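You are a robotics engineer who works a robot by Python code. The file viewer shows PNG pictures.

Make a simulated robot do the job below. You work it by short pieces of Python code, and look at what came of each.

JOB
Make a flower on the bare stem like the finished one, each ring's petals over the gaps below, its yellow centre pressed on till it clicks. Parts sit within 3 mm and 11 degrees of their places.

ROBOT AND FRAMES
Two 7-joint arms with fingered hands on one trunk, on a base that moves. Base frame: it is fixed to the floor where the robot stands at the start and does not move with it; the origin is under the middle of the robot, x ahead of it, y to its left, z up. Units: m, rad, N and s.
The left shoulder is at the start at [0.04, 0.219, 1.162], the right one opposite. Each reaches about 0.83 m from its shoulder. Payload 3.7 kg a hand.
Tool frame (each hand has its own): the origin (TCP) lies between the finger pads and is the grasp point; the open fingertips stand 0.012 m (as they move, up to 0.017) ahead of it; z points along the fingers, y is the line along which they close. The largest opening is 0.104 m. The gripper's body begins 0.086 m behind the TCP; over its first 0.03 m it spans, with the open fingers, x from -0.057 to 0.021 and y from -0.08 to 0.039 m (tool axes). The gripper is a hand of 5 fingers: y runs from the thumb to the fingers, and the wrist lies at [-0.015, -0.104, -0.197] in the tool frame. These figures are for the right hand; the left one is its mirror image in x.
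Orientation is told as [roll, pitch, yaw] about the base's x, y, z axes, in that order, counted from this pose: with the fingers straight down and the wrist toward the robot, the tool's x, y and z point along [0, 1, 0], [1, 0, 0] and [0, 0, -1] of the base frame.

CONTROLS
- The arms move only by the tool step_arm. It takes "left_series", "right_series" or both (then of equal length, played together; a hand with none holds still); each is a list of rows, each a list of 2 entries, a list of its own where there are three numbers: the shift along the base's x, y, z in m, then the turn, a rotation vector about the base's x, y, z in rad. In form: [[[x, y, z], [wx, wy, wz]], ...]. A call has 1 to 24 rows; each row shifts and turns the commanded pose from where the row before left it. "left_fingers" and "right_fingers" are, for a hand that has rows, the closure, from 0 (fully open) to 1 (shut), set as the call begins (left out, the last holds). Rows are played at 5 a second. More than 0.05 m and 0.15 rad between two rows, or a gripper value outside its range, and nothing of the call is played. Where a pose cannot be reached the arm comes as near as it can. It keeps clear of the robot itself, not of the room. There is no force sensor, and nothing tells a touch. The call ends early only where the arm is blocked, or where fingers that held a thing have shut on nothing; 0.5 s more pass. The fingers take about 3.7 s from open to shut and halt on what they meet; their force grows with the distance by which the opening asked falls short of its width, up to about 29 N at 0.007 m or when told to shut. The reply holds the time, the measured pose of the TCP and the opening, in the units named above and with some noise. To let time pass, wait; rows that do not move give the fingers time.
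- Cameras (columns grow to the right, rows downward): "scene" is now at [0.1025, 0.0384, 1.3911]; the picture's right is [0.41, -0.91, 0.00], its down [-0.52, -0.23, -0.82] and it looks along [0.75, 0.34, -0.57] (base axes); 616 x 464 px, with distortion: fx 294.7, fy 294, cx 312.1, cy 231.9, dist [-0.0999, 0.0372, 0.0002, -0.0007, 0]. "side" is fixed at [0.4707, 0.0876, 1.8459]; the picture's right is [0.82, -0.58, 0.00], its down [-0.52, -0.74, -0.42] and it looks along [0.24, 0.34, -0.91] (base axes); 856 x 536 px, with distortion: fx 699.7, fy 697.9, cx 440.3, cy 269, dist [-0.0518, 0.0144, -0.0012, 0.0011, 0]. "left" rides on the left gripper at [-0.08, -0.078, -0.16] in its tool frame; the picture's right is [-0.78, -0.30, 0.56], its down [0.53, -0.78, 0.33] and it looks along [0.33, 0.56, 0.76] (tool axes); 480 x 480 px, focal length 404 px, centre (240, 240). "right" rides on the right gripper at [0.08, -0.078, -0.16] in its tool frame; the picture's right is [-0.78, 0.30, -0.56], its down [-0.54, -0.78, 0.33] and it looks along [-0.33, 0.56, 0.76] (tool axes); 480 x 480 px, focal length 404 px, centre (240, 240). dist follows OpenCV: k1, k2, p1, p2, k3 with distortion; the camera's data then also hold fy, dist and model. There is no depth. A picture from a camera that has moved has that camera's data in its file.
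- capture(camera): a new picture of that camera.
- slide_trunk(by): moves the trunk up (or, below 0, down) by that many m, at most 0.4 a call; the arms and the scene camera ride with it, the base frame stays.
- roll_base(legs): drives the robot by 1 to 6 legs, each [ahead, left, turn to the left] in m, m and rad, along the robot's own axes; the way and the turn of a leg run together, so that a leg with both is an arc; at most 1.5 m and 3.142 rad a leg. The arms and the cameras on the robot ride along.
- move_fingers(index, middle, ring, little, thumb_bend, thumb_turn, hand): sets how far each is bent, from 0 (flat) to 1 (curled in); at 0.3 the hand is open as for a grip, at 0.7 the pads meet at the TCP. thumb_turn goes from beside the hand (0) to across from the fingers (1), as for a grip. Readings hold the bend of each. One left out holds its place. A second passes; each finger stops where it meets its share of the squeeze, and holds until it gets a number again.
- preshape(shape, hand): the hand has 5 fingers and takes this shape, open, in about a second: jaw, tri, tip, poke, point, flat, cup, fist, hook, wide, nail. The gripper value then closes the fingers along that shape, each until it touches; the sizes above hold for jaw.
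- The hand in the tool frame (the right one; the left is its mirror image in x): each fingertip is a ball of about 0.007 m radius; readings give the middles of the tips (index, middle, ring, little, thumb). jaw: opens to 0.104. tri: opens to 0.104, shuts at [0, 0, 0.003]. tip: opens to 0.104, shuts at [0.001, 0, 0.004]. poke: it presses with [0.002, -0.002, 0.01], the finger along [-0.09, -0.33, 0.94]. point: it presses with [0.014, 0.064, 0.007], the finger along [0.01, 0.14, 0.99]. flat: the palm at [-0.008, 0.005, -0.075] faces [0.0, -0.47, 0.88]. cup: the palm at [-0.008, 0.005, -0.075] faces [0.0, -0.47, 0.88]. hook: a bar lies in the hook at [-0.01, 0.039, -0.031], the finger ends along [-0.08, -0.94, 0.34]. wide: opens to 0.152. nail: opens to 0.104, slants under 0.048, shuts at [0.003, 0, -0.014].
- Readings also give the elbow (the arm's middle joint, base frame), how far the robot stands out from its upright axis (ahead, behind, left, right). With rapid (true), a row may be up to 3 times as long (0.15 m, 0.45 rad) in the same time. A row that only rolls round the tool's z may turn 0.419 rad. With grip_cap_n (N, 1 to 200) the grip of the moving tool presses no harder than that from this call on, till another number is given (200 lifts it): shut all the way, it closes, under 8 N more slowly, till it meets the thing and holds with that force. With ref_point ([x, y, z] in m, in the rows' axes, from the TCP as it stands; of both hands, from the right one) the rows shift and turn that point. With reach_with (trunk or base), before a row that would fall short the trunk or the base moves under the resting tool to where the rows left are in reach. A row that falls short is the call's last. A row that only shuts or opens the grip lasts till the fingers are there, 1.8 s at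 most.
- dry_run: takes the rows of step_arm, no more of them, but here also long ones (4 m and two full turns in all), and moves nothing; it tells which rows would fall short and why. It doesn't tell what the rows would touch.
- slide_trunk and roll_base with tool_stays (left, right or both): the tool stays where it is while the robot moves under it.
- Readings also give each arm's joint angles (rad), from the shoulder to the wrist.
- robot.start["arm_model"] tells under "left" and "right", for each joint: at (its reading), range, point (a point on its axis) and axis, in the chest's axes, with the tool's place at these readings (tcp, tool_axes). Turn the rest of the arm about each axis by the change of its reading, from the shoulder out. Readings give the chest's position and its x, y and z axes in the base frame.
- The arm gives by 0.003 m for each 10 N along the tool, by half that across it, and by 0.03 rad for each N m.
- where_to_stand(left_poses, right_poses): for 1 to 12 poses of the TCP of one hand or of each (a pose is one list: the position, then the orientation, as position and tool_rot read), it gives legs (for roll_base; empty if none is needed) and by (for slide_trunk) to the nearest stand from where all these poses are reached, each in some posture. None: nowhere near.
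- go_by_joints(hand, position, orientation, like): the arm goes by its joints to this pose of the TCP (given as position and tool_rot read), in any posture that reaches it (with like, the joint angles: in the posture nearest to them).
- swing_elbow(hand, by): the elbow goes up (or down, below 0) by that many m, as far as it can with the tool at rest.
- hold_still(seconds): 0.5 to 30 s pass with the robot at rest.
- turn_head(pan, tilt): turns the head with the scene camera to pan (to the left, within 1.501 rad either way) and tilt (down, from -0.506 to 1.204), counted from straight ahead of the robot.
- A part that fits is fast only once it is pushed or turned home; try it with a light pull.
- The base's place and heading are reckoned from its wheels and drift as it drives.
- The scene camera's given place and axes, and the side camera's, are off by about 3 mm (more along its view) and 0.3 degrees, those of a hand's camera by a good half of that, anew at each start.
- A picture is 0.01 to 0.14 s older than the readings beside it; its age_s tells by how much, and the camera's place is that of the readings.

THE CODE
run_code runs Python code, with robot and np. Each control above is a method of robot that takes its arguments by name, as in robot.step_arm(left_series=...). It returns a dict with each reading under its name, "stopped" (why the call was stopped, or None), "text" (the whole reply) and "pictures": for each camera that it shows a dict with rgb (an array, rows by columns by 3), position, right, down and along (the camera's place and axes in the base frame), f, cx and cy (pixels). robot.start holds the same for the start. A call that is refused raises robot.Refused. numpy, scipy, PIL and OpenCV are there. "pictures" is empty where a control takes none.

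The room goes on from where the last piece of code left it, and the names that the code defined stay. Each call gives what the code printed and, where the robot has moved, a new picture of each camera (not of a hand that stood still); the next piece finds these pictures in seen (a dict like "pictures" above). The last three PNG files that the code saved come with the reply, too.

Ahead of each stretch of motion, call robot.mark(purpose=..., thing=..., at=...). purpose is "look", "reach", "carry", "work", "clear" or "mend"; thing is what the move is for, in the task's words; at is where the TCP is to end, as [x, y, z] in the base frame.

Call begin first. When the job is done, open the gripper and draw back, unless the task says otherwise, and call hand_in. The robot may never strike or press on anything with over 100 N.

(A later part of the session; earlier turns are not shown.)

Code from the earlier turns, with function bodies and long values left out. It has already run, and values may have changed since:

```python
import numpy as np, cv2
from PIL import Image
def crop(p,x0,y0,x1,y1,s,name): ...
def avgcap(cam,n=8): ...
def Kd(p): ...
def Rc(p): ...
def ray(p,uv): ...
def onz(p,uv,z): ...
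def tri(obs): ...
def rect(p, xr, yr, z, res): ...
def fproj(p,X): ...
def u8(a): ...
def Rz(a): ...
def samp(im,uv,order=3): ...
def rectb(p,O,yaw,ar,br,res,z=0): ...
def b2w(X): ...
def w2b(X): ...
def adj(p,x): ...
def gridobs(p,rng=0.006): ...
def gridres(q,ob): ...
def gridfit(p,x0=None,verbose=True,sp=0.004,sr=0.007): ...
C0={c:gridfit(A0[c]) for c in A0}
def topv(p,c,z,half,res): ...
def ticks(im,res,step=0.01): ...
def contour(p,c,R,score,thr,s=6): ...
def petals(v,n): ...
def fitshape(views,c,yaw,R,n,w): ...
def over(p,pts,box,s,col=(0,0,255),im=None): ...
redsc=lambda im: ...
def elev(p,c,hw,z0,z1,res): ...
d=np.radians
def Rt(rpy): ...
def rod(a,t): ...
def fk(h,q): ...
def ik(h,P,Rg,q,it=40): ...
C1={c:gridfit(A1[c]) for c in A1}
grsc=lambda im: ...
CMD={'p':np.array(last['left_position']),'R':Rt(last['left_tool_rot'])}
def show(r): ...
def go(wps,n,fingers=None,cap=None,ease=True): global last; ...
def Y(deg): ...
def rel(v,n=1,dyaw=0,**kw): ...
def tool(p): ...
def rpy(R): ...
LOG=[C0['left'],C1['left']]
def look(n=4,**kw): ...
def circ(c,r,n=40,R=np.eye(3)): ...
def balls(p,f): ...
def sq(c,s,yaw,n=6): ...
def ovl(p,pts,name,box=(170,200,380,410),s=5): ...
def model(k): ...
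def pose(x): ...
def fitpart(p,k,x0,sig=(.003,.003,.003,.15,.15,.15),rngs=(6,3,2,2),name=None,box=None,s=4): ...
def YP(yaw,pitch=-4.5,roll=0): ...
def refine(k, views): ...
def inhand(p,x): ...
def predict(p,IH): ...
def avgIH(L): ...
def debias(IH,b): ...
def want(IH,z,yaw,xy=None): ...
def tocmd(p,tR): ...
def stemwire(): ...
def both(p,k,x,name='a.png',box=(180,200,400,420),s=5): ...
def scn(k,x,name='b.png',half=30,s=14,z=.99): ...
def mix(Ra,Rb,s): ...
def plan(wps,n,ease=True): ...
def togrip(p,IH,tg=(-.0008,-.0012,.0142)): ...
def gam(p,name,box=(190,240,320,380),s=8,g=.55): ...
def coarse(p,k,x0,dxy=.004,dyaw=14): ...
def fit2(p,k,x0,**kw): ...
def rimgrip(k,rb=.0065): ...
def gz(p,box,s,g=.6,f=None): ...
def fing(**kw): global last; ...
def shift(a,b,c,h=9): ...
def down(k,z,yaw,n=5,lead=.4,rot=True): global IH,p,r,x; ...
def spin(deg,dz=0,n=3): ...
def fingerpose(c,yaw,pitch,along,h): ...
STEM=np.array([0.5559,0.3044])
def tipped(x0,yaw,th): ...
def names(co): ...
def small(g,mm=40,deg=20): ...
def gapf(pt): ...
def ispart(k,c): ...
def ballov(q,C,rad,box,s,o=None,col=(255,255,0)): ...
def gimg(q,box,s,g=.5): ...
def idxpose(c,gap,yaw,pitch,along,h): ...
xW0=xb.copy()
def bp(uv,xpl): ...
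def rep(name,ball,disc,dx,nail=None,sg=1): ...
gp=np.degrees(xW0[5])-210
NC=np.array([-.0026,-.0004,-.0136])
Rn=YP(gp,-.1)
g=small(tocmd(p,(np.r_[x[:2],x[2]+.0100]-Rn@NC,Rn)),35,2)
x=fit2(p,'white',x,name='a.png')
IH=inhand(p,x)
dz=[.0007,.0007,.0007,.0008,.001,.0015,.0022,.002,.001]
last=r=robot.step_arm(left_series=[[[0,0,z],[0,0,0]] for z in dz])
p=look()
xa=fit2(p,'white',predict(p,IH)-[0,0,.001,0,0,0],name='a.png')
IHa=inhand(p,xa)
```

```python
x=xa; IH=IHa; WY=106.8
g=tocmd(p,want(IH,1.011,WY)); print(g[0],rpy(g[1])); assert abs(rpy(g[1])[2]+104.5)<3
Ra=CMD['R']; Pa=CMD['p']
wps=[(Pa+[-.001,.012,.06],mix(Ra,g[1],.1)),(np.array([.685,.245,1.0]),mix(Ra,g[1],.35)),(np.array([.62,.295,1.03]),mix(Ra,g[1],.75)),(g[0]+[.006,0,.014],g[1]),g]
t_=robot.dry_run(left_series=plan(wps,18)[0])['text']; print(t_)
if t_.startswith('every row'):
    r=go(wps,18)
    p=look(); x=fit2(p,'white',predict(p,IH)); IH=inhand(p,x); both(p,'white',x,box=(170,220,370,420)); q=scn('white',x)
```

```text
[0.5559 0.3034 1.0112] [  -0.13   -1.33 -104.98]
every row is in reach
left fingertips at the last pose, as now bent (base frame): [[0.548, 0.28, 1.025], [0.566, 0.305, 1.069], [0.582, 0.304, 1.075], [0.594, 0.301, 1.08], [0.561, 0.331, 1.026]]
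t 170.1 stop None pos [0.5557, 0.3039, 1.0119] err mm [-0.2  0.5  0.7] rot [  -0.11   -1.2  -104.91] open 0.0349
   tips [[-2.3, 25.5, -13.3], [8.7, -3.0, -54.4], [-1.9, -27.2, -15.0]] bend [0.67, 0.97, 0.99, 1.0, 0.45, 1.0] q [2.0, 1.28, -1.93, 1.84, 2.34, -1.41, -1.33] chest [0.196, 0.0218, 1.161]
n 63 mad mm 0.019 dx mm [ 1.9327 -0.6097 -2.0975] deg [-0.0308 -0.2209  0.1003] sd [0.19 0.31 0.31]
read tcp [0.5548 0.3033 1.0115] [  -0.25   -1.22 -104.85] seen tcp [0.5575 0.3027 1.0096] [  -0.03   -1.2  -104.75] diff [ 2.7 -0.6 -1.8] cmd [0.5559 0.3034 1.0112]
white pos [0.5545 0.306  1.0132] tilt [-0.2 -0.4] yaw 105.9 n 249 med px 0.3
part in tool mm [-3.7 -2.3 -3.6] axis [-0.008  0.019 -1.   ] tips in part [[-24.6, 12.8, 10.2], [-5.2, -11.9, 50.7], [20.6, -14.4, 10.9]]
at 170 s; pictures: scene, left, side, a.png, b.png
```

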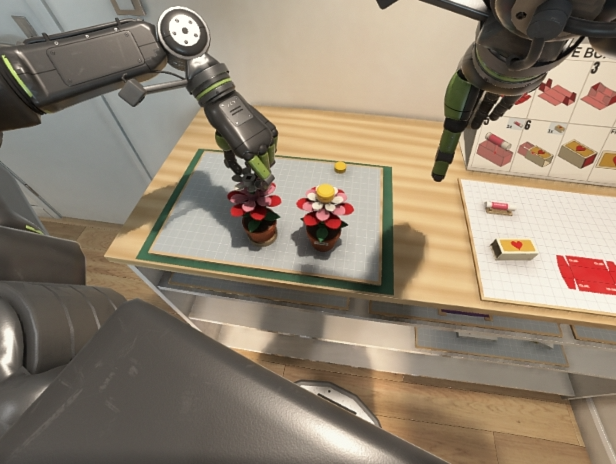

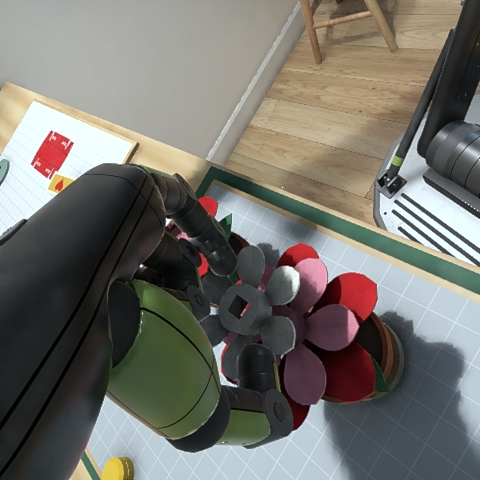

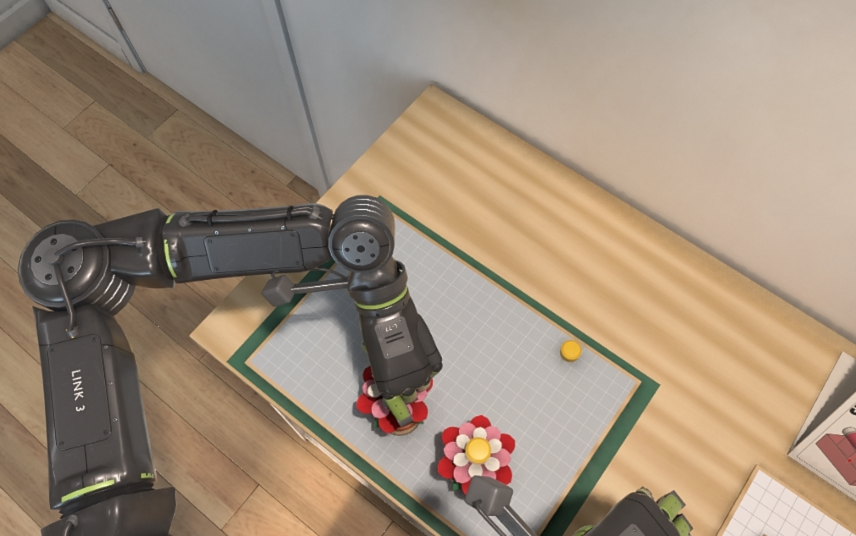

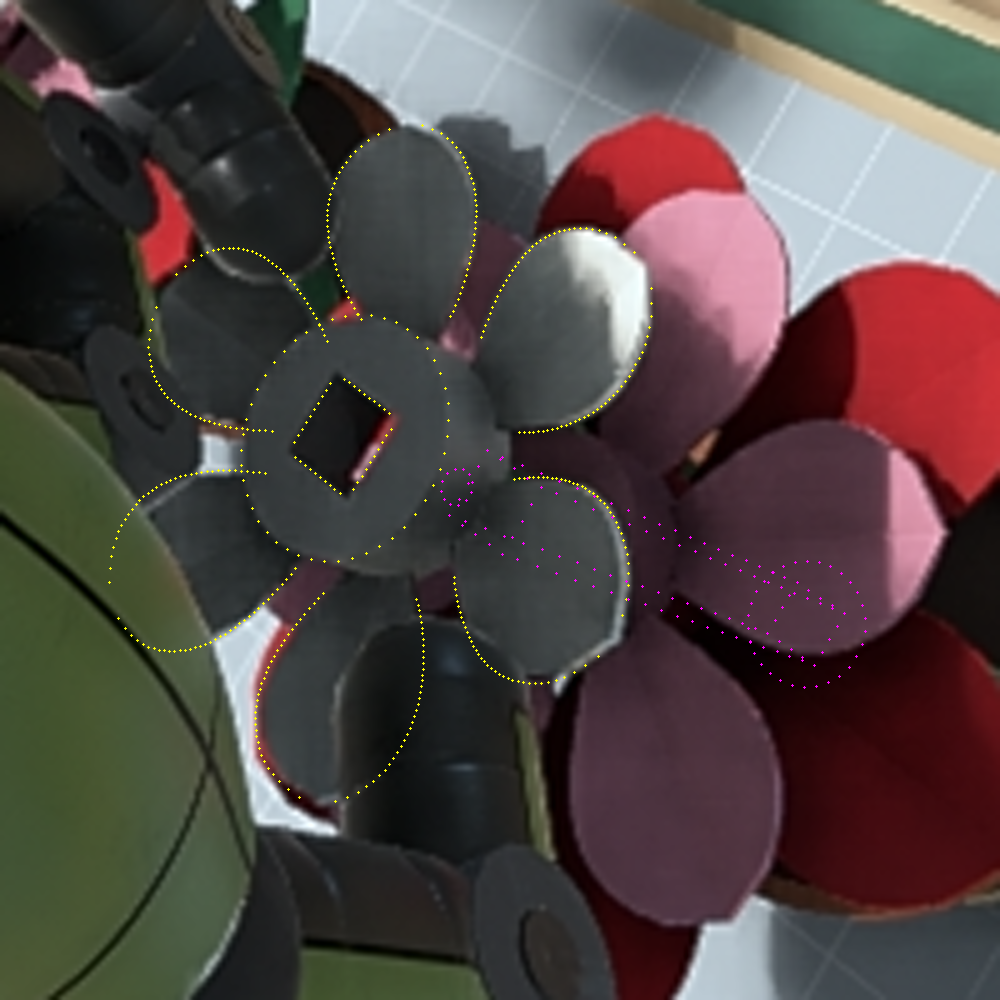

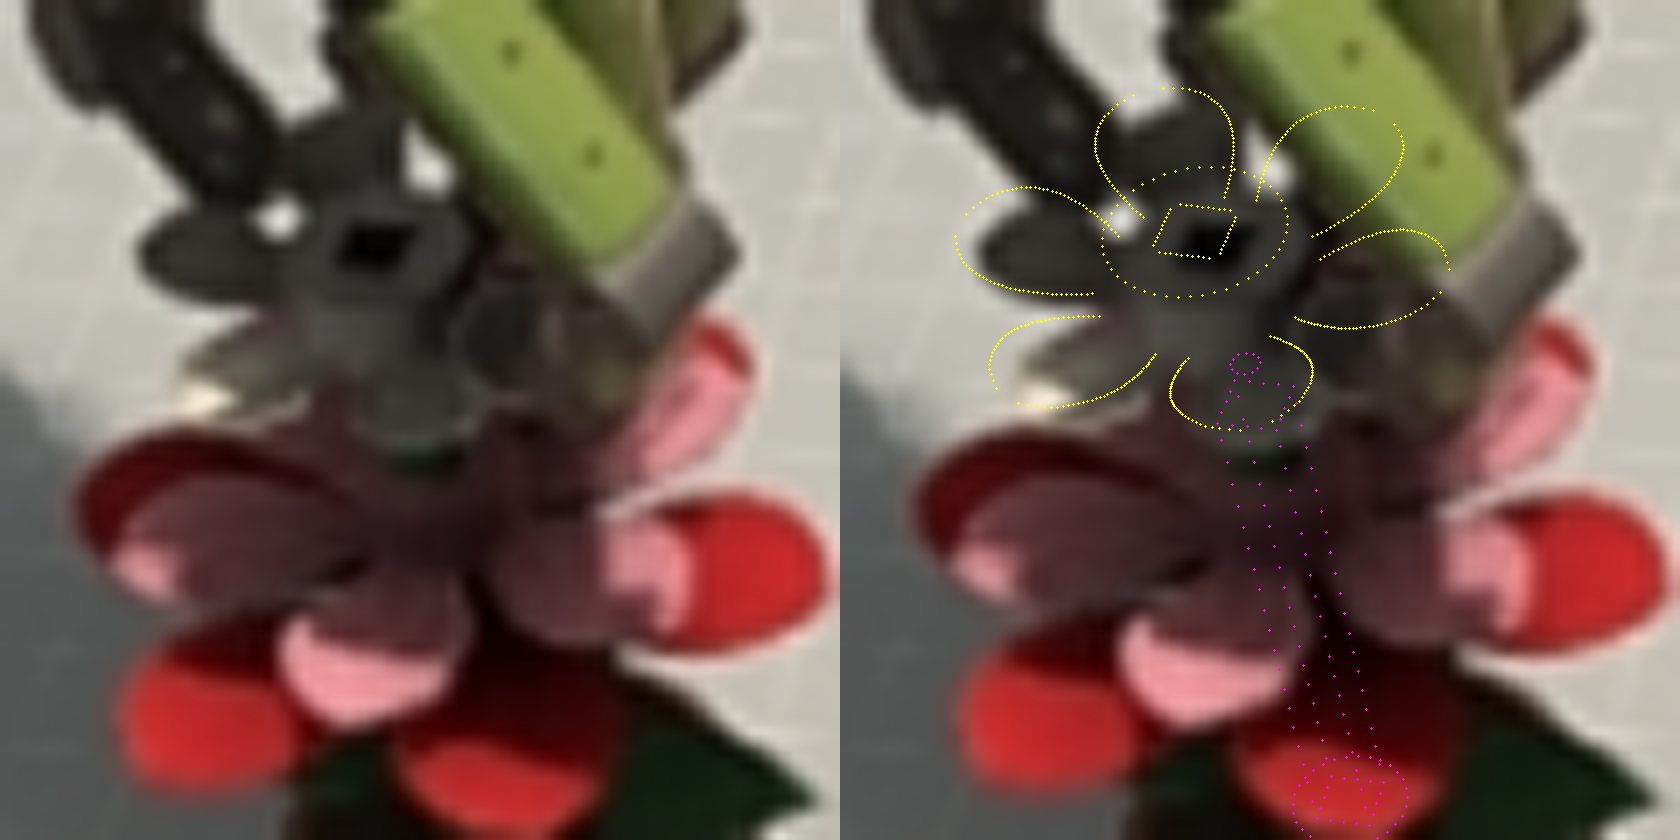

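```python
SG=(.003,.003,.0001,.005,.005,.15)
xp_=fitpart(p,'pink',np.r_[STEM,.976,0,0,d(18)],sig=SG,rngs=(4,3,2,2)); xr_=fitpart(p,'red',np.r_[STEM,.964,0,0,d(106)],sig=SG,rngs=(4,3,2,2))
xb_=fitpart(LOG[-3],'white',np.r_[.7046,.1754,.856,0,0,d(119.7)],sig=(.003,.003,.0001,.1,.1,.15),rngs=(3,2,2)); IHw=inhand(LOG[-3],xb_)
x=fitpart(p,'white',predict(p,IHw),sig=(.003,.003,.0001,.1,.1,.15),rngs=(3,2,2)); IH=inhand(p,x)
bx=(170,220,390,420); o=gimg(p,bx,5,.6)
for k_,xx,col in [('pink',xp_,(0,255,255)),('red',xr_,(0,255,0)),('white',x,(255,255,0))]:
    R_,t_=pose(xx); o=over(p,model(k_)[0]@R_.T+t_,bx,5,col,o)
Image.fromarray(o).save('a.png')
u=fproj(q,np.r_[STEM,.99])[0].astype(int); bx=(u[0]-32,u[1]-32,u[0]+32,u[1]+32); o=gimg(q,bx,14,.6)
for k_,xx,col in [('pink',xp_,(0,255,255)),('white',x,(255,255,0))]:
    R_,t_=pose(xx); o=over(q,model(k_)[0]@R_.T+t_,bx,14,col,o)
Image.fromarray(o).save('b.png')
```

```text
pink pos [0.556 0.306 0.976] tilt [-0.1 -0. ] yaw 18.2 n 236 med px 0.33
red pos [0.5559 0.3058 0.964 ] tilt [ 0.  -0.2] yaw 105.5 n 127 med px 0.29
white pos [0.7042 0.1757 0.856 ] tilt [0.6 0.2] yaw 119.5 n 301 med px 0.25
part in tool mm [-3.  -1.6 -2.4] axis [ 0.006  0.015 -1.   ] tips in part [[-23.4, 13.4, 11.3], [-4.1, -10.9, 52.1], [21.5, -14.2, 12.2]]
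white pos [0.5548 0.3051 1.012 ] tilt [-0.8 -0.6] yaw 105.8 n 256 med px 0.34
part in tool mm [-3.2 -1.6 -2.4] axis [-0.014  0.009 -1.   ] tips in part [[-23.8, 12.8, 11.1], [-4.8, -11.8, 51.8], [21.4, -14.3, 12.3]]
at 170 s; pictures: a.png, b.png
```

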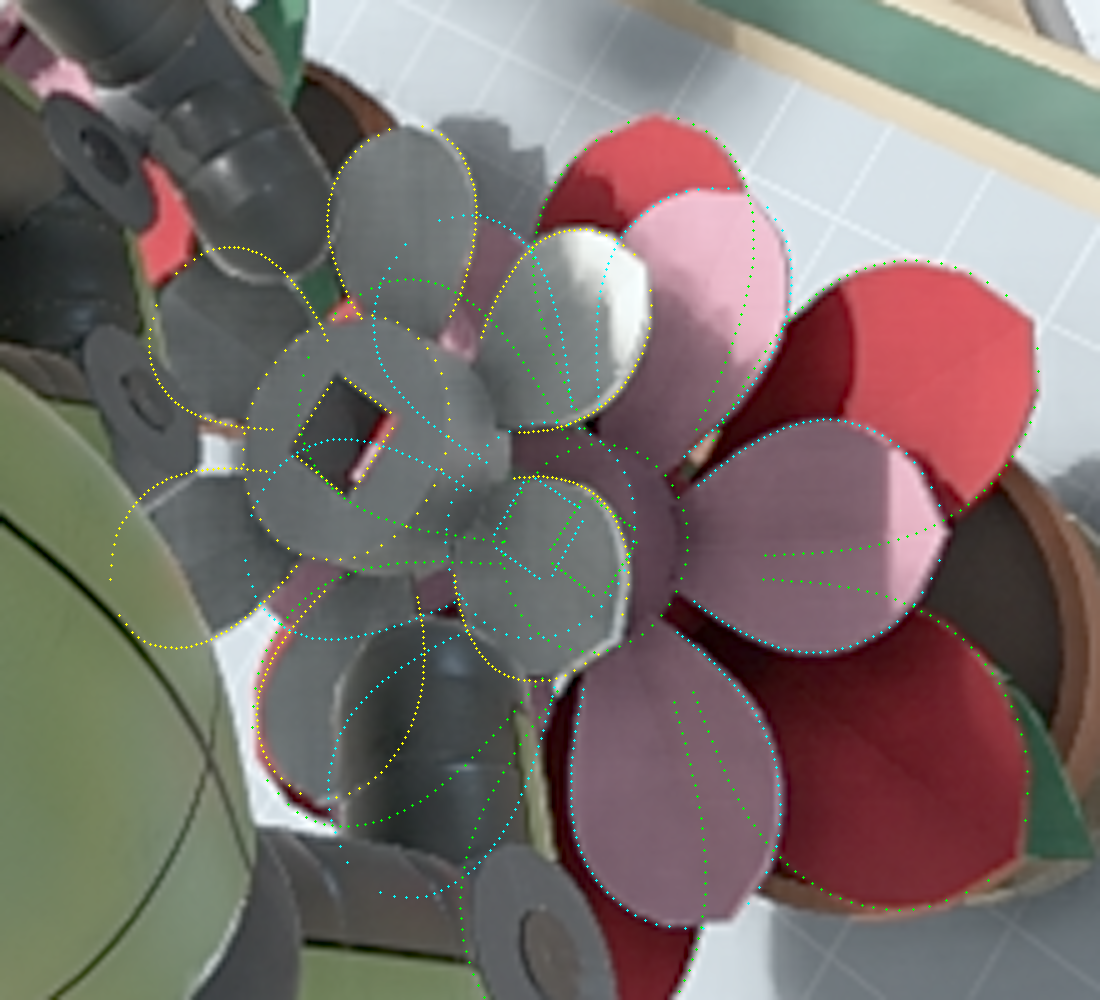

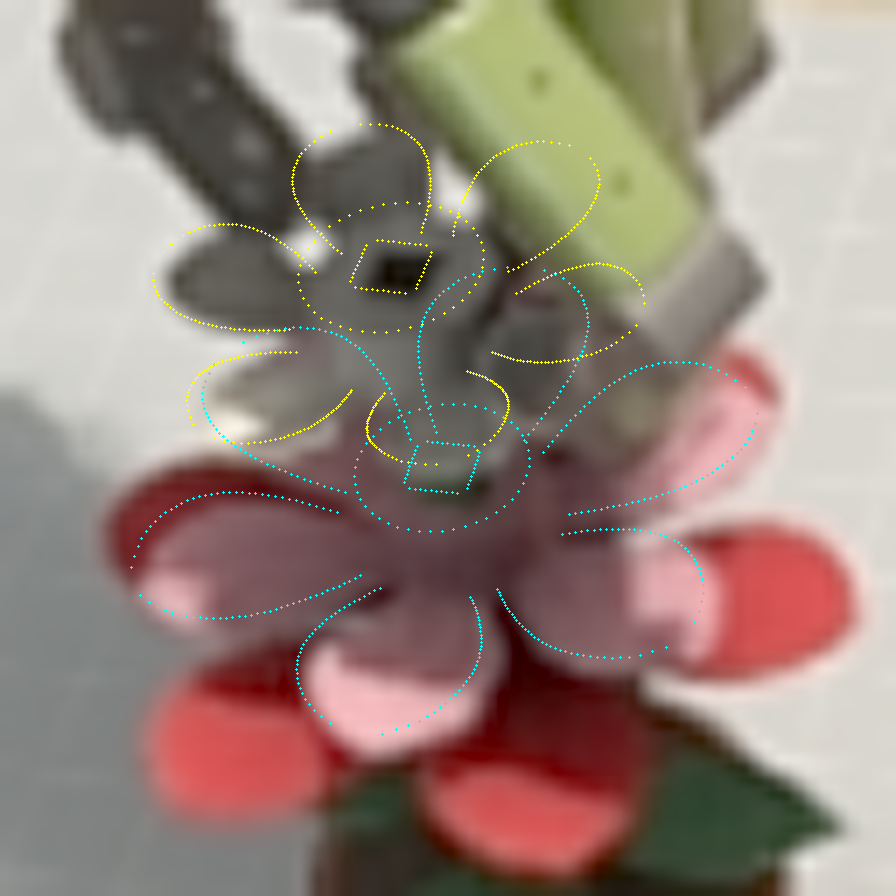

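```python
STEM0=np.array(STEM).copy(); STEM=np.array([.5560,.3059])
def meas():
    global p,x,IH,xp_,xr_,q
    p=look(); xp_=fitpart(p,'pink',xp_,sig=SG,rngs=(3,2,2)); xr_=fitpart(p,'red',xr_,sig=SG,rngs=(3,2,2))
    x=fitpart(p,'white',predict(p,IH),sig=(.003,.003,.0001,.1,.1,.15),rngs=(4,3,2,2)); IH=inhand(p,x)
    bx=(170,220,390,420); o=gimg(p,bx,5,.55); R_,t_=pose(x); o=over(p,model('white')[0]@R_.T+t_,bx,5,(255,255,0),o); o=over(p,stemwire(),bx,5,(255,0,255),o); Image.fromarray(o).save('a.png')
    print('offset to stem mm',((x[:2]-(xp_[:2]+xr_[:2])/2)*1000).round(2))
v=np.r_[STEM,.9985]-x[:3]; Rn=Rz(d(.9))@CMD['R']; g=small((CMD['p']+v,Rn),16,2)
r=go([(CMD['p']+v*[1,1,.4],Rn),g],5)
meas()
```

```text
move mm [  1.2   0.8 -13.5] deg 0.9
t 171.7 stop None pos [0.557, 0.3038, 0.9982] err mm [-0.  -0.4  0.5] rot [  -0.17   -1.26 -103.99] open 0.0349
   tips [[-2.3, 25.5, -13.3], [8.7, -3.0, -54.4], [-1.9, -27.2, -15.0]] bend [0.67, 0.97, 0.99, 1.0, 0.45, 1.0] q [1.97, 1.29, -1.94, 1.85, 2.33, -1.38, -1.34] chest [0.196, 0.0218, 1.1609]
n 55 mad mm 0.017 dx mm [ 1.8028 -1.046  -1.2108] deg [ 0.0401 -0.1595  0.1006] sd [0.19 0.31 0.33]
read tcp [0.5563 0.3042 0.9967] [  -0.22   -1.36 -104.  ] seen tcp [0.5587 0.3034 0.9956] [  -0.07   -1.28 -103.9 ] diff [ 2.4 -0.8 -1.1] cmd [0.557  0.3042 0.9977]
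pink pos [0.5561 0.3062 0.976 ] tilt [-0.1 -0. ] yaw 18.5 n 199 med px 0.3
red pos [0.556  0.3058 0.964 ] tilt [ 0.  -0.2] yaw 105.6 n 111 med px 0.23
white pos [0.5561 0.3059 0.998 ] tilt [-0.6 -0.6] yaw 106.8 n 268 med px 0.36
part in tool mm [-3.2 -1.7 -2.4] axis [-0.013  0.015 -1.   ] tips in part [[-23.8, 12.9, 11.3], [-4.7, -11.8, 51.8], [21.3, -14.4, 12.2]]
offset to stem mm [ 0.01 -0.11]
at 172 s; pictures: scene, left, side, a.png
```

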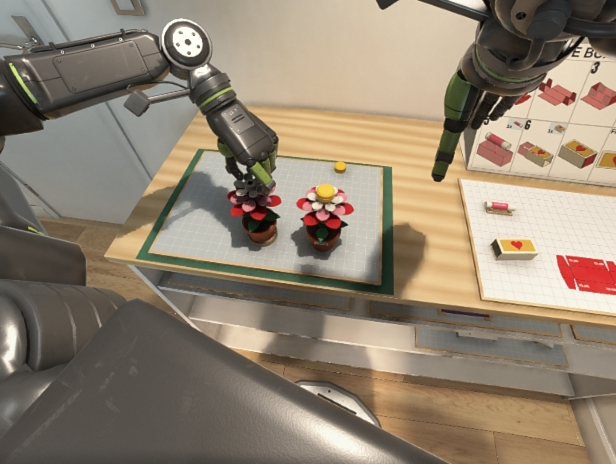

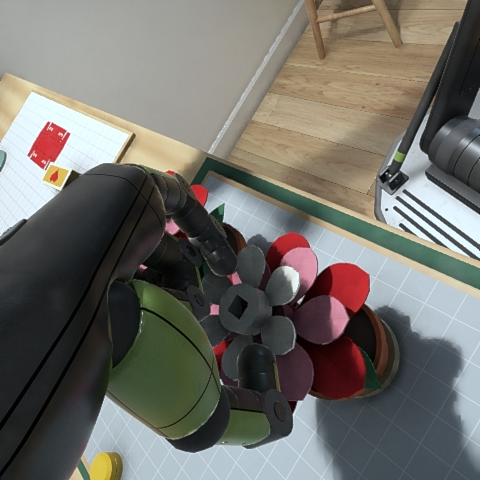

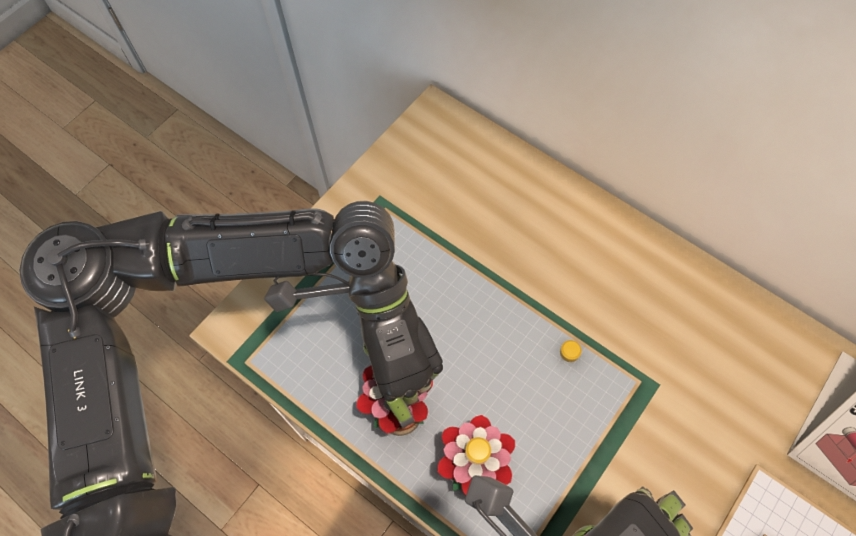

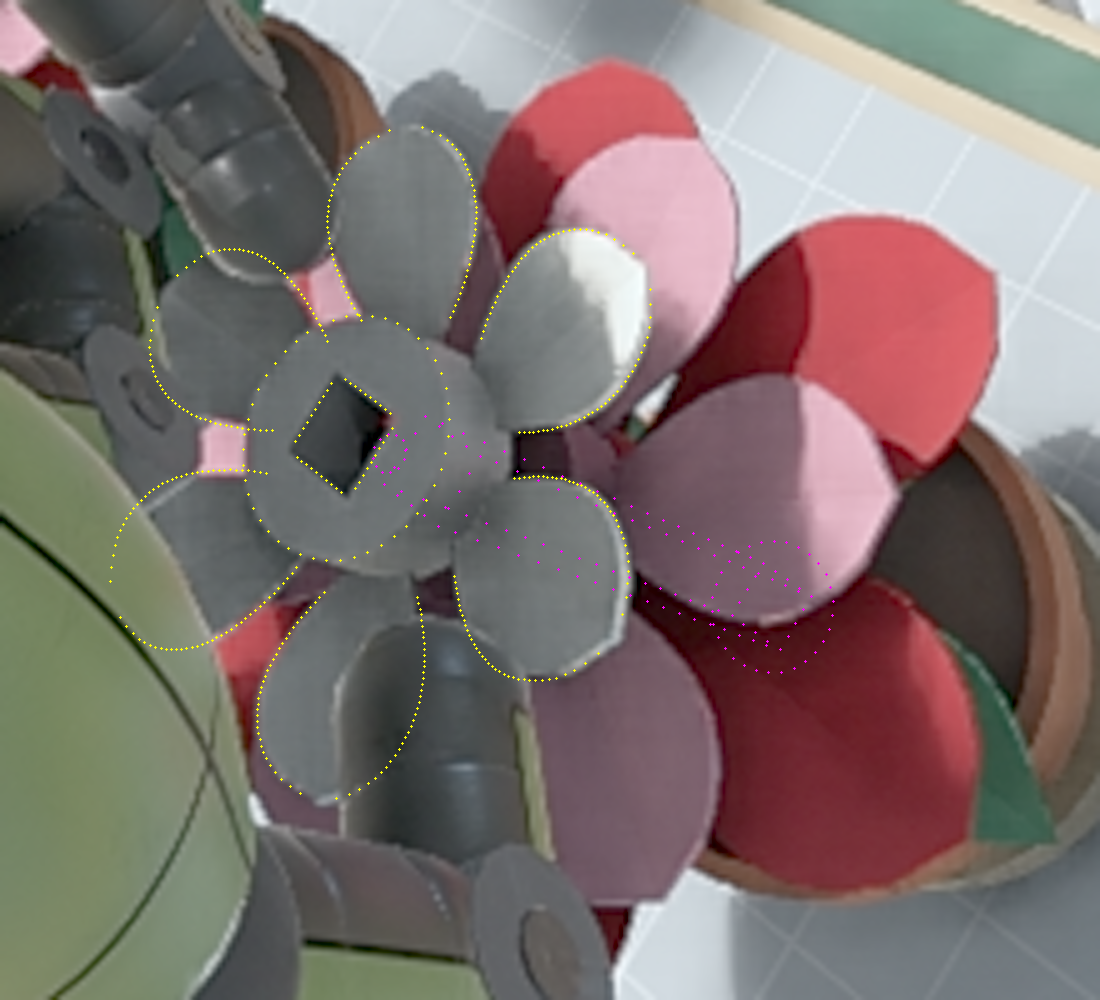

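```python
r=rel([0,0,.9886-x[2]],5)
meas()
```

```text
t 172.9 stop None pos [0.5573, 0.3044, 0.9884] err mm [0.3 0.2 0.1] rot [  -0.17   -1.26 -104.11] open 0.0349
   tips [[-2.3, 25.5, -13.3], [8.7, -3.0, -54.4], [-1.9, -27.2, -15.0]] bend [0.67, 0.97, 0.99, 1.0, 0.46, 1.0] q [1.95, 1.29, -1.94, 1.85, 2.32, -1.36, -1.36] chest [0.1961, 0.0217, 1.1609]
n 50 mad mm 0.031 dx mm [ 2.8306 -2.7366 -1.2723] deg [ 0.1618 -0.0795  0.0642] sd [0.22 0.37 0.38]
read tcp [0.5556 0.3058 0.9887] [  -0.16   -1.42 -103.98] seen tcp [0.5588 0.3036 0.9872] [  -0.12   -1.24 -103.92] diff [ 3.2 -2.2 -1.5] cmd [0.557  0.3042 0.9883]
pink pos [0.5562 0.3063 0.976 ] tilt [-0.2 -0. ] yaw 18.5 n 149 med px 0.36
red pos [0.556  0.3058 0.964 ] tilt [-0.1 -0.2] yaw 105.5 n 96 med px 0.21
white pos [0.556  0.3062 0.9896] tilt [-0.4  0.1] yaw 106.7 n 211 med px 0.33
part in tool mm [-3.3 -1.8 -2.4] axis [-0.002  0.014 -1.   ] tips in part [[-23.9, 12.9, 11.2], [-4.5, -11.4, 51.9], [21.2, -14.3, 12.2]]
offset to stem mm [-0.04  0.14]
at 173 s; pictures: scene, left, side, a.png
```

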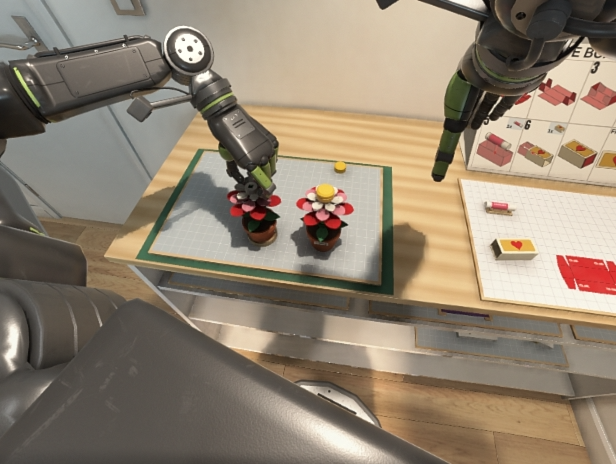

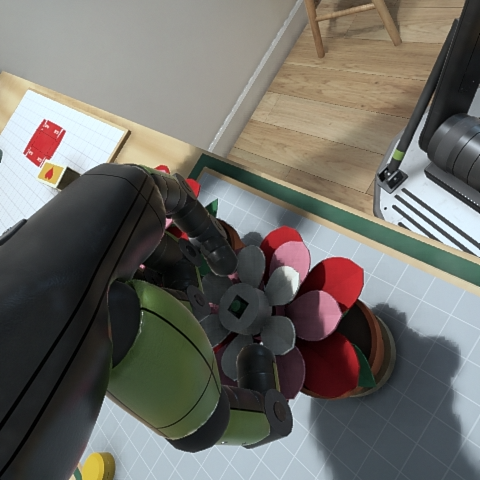

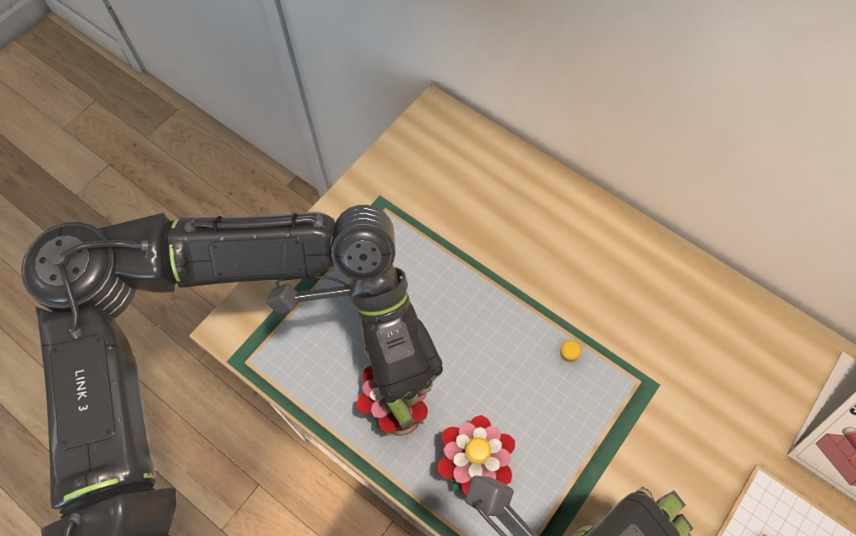

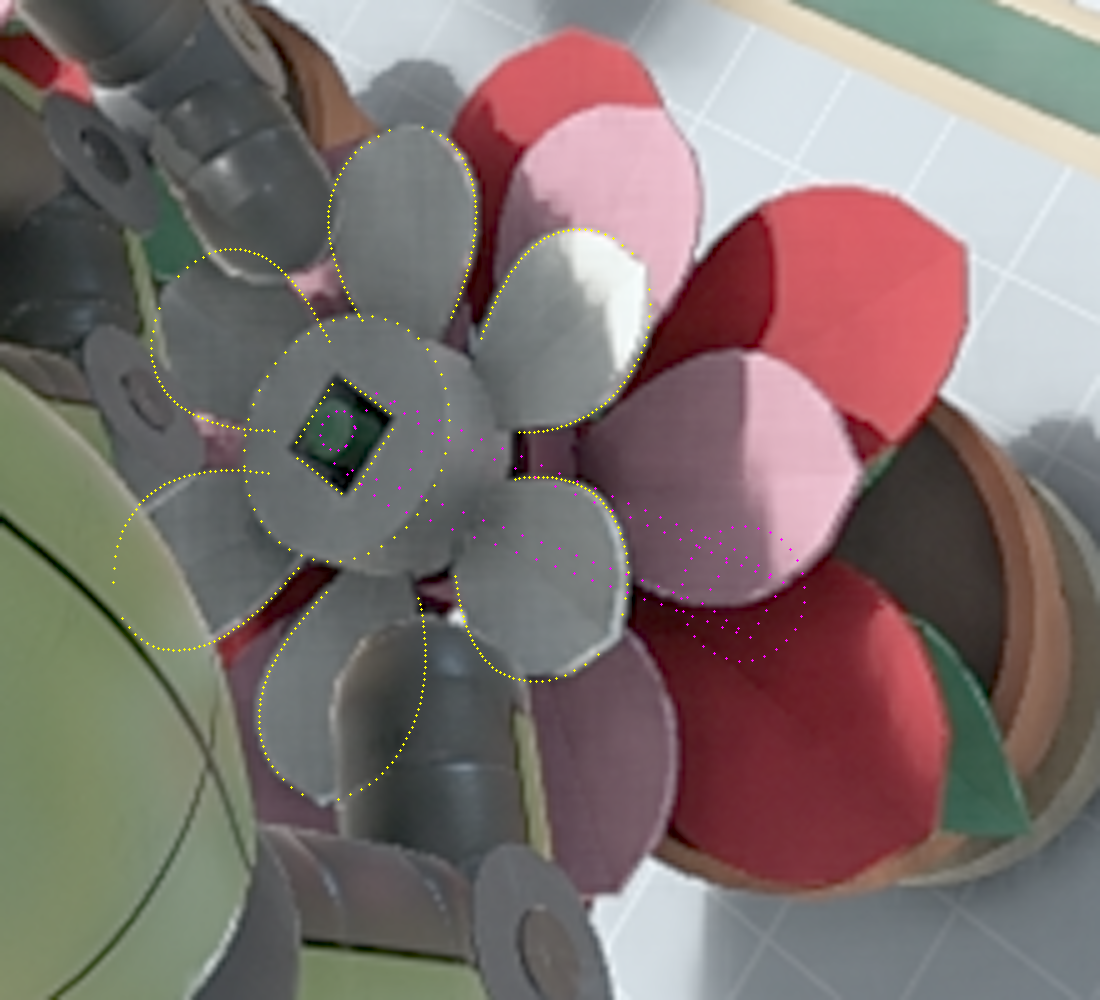

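```python
robot.mark(purpose="clear",thing="white petal ring",at=[.557,.304,1.04])
r=rel([0,0,-.001],3,fingers=0.545,cap=200)
p=look(); x=fitpart(p,'white',np.r_[STEM,.988,0,0,x[5]],sig=(.001,.001,.003,.1,.1,.15),rngs=(4,3,2,2),name='a.png'); IH=inhand(p,x)
xp_=fitpart(p,'pink',xp_,sig=SG,rngs=(3,2,2))
gam(p,'b.png',box=(170,220,390,420),s=5)
```

```text
t 174.5 stop None pos [0.5569, 0.3046, 0.9879] err mm [-0.1  0.4  0.6] rot [  -0.17   -1.26 -103.99] open 0.0479
   tips [[-1.1, 31.0, -14.2], [9.5, -4.4, -46.8], [-1.0, -31.1, -14.4]] bend [0.6, 0.93, 0.95, 0.96, 0.39, 1.0] q [1.94, 1.29, -1.94, 1.85, 2.32, -1.36, -1.36] chest [0.1961, 0.0218, 1.1609]
n 48 mad mm 0.026 dx mm [ 2.3526 -1.7137 -2.2865] deg [-0.0855 -0.2022  0.299 ] sd [0.21 0.35 0.35]
read tcp [0.5558 0.3047 0.9874] [  -0.27   -1.27 -104.2 ] seen tcp [0.5592 0.303  0.9855] [  -0.06   -1.3  -103.9 ] diff [ 3.4 -1.7 -1.9] cmd [0.557  0.3042 0.9873]
white pos [0.5561 0.3058 0.9856] tilt [-0.6 -0.9] yaw 105.4 n 241 med px 0.26
part in tool mm [-3.6 -1.9 -0.2] axis [-0.018  0.017 -1.   ] tips in part [[-29.8, 13.6, 14.5], [-4.0, -13.8, 46.3], [24.2, -17.0, 13.7]]
pink pos [0.556  0.3064 0.9759] tilt [-0.1 -0. ] yaw 18.5 n 148 med px 0.43
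at 175 s; pictures: scene, left, side, a.png, b.png
```

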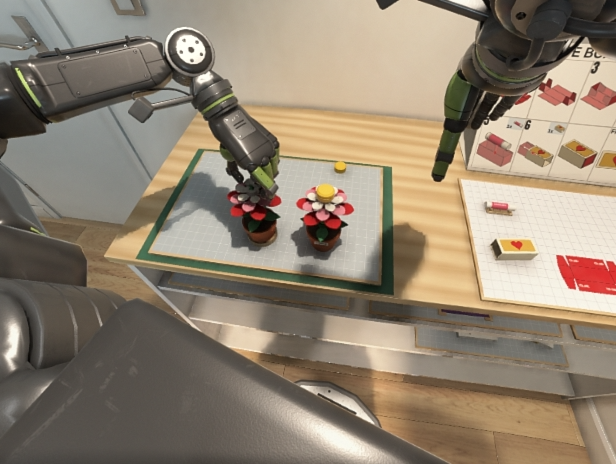

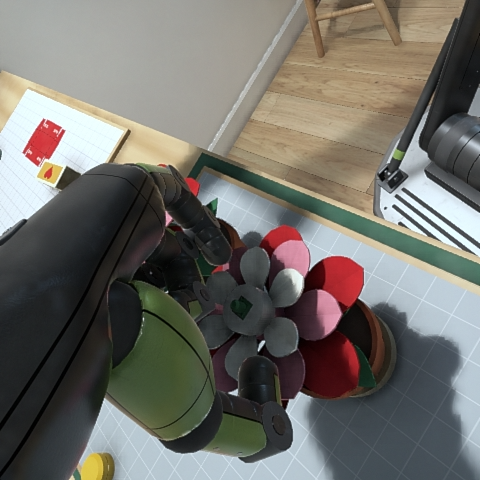

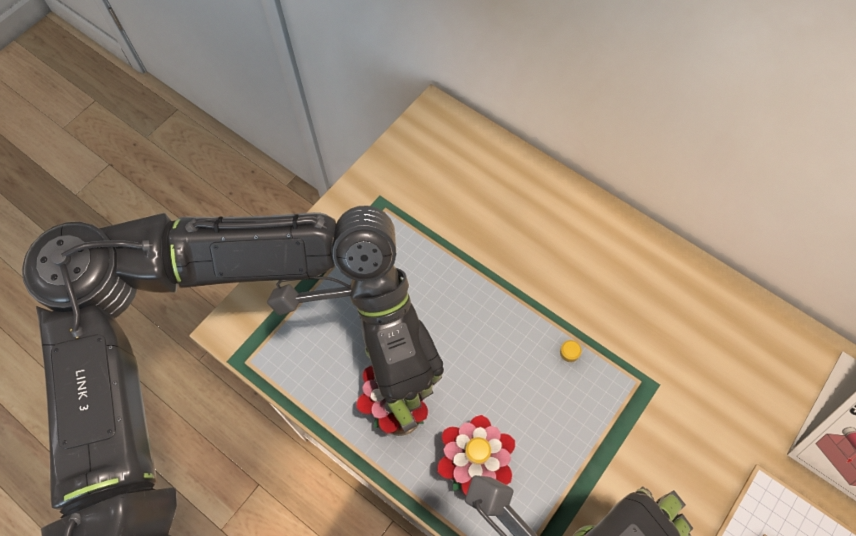

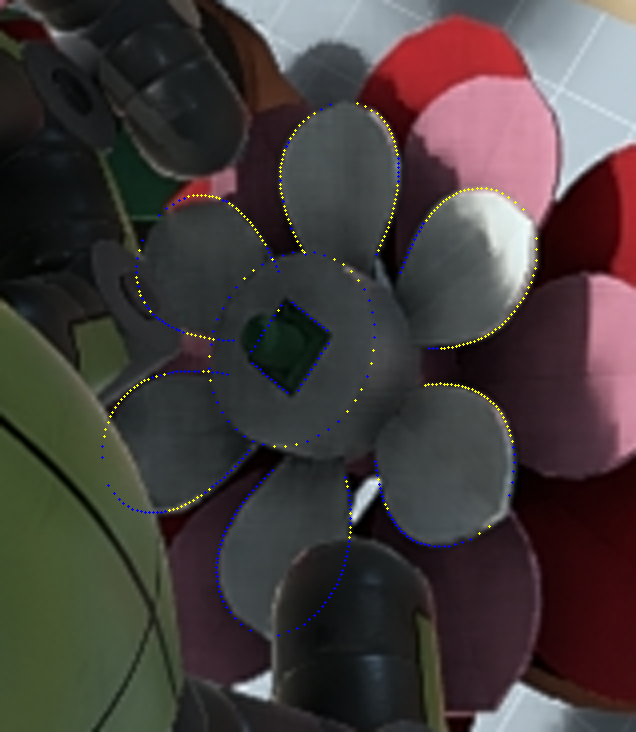

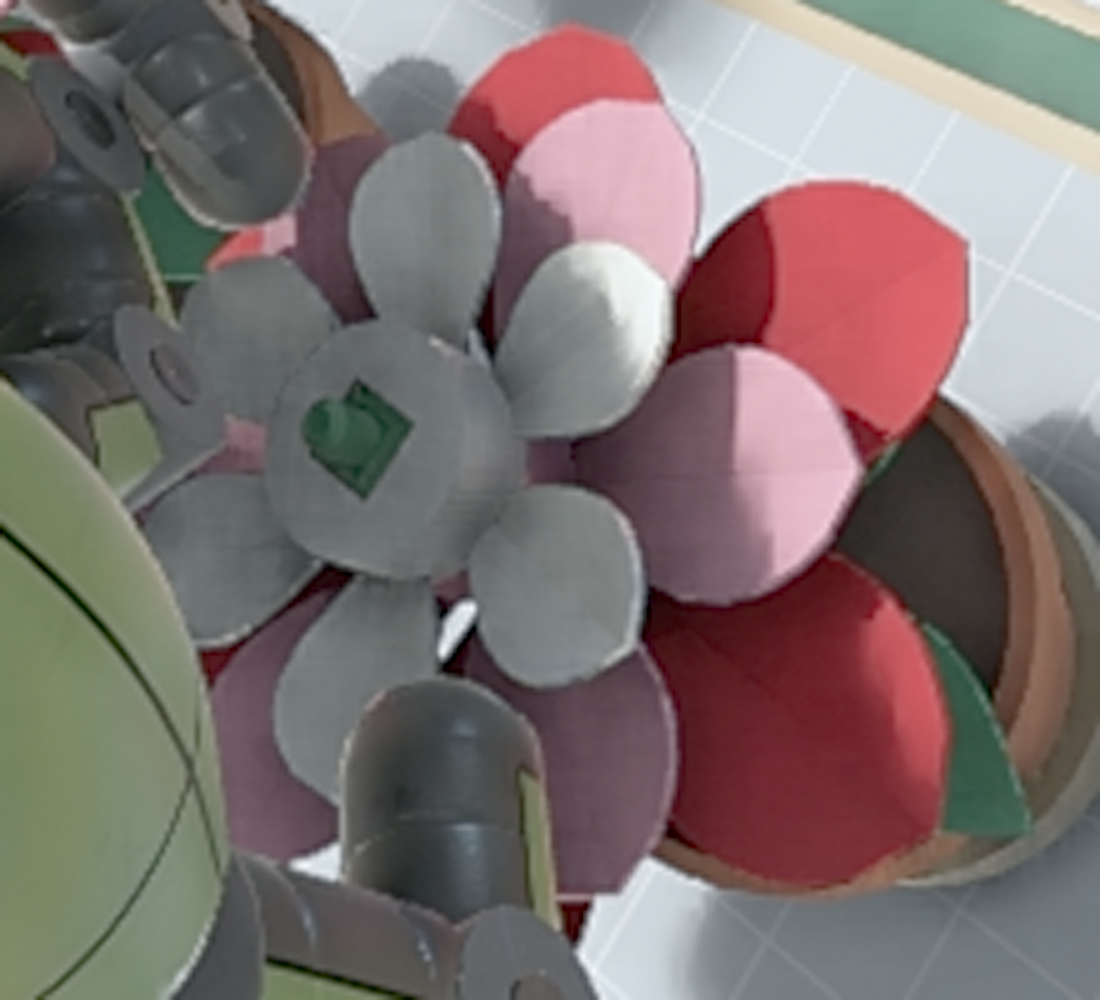

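```python
ims=[]
for tgt in (np.array([.8108,.235,.864]),np.array([.594,.182,1.006])):
  for i,q in enumerate(LOG):
    u=fproj(q,tgt)[0]; dist=np.linalg.norm(q['position']-tgt)
    if 15<u[0]<465 and 15<u[1]<465 and (tgt-q['position'])@q['along']>0:
        w_=int(60*404*.001/dist*1.1); c=cv2.getRectSubPix(q['rgb'],(w_,w_),(float(u[0]),float(u[1]))); cc=c.astype(float)
        if ((cc[...,0]>1.8*cc[...,2])&(cc[...,1]>1.5*cc[...,2])&(cc[...,0]>cc[...,1])).mean()<.12: continue
        c=cv2.resize(c,(200,200),interpolation=cv2.INTER_CUBIC); cv2.putText(c,str(i),(5,20),0,.7,(255,0,0),2); ims.append(c)
while len(ims)%8: ims.append(ims[0]*0)
Image.fromarray(np.vstack([np.hstack(ims[i:i+8]) for i in range(0,len(ims),8)])).save('a.png')
print(C0.keys(),C1.keys())
```

```text
dict_keys(['side', 'scene', 'left', 'right']) dict_keys(['left', 'scene', 'right'])
at 175 s; pictures: a.png
```

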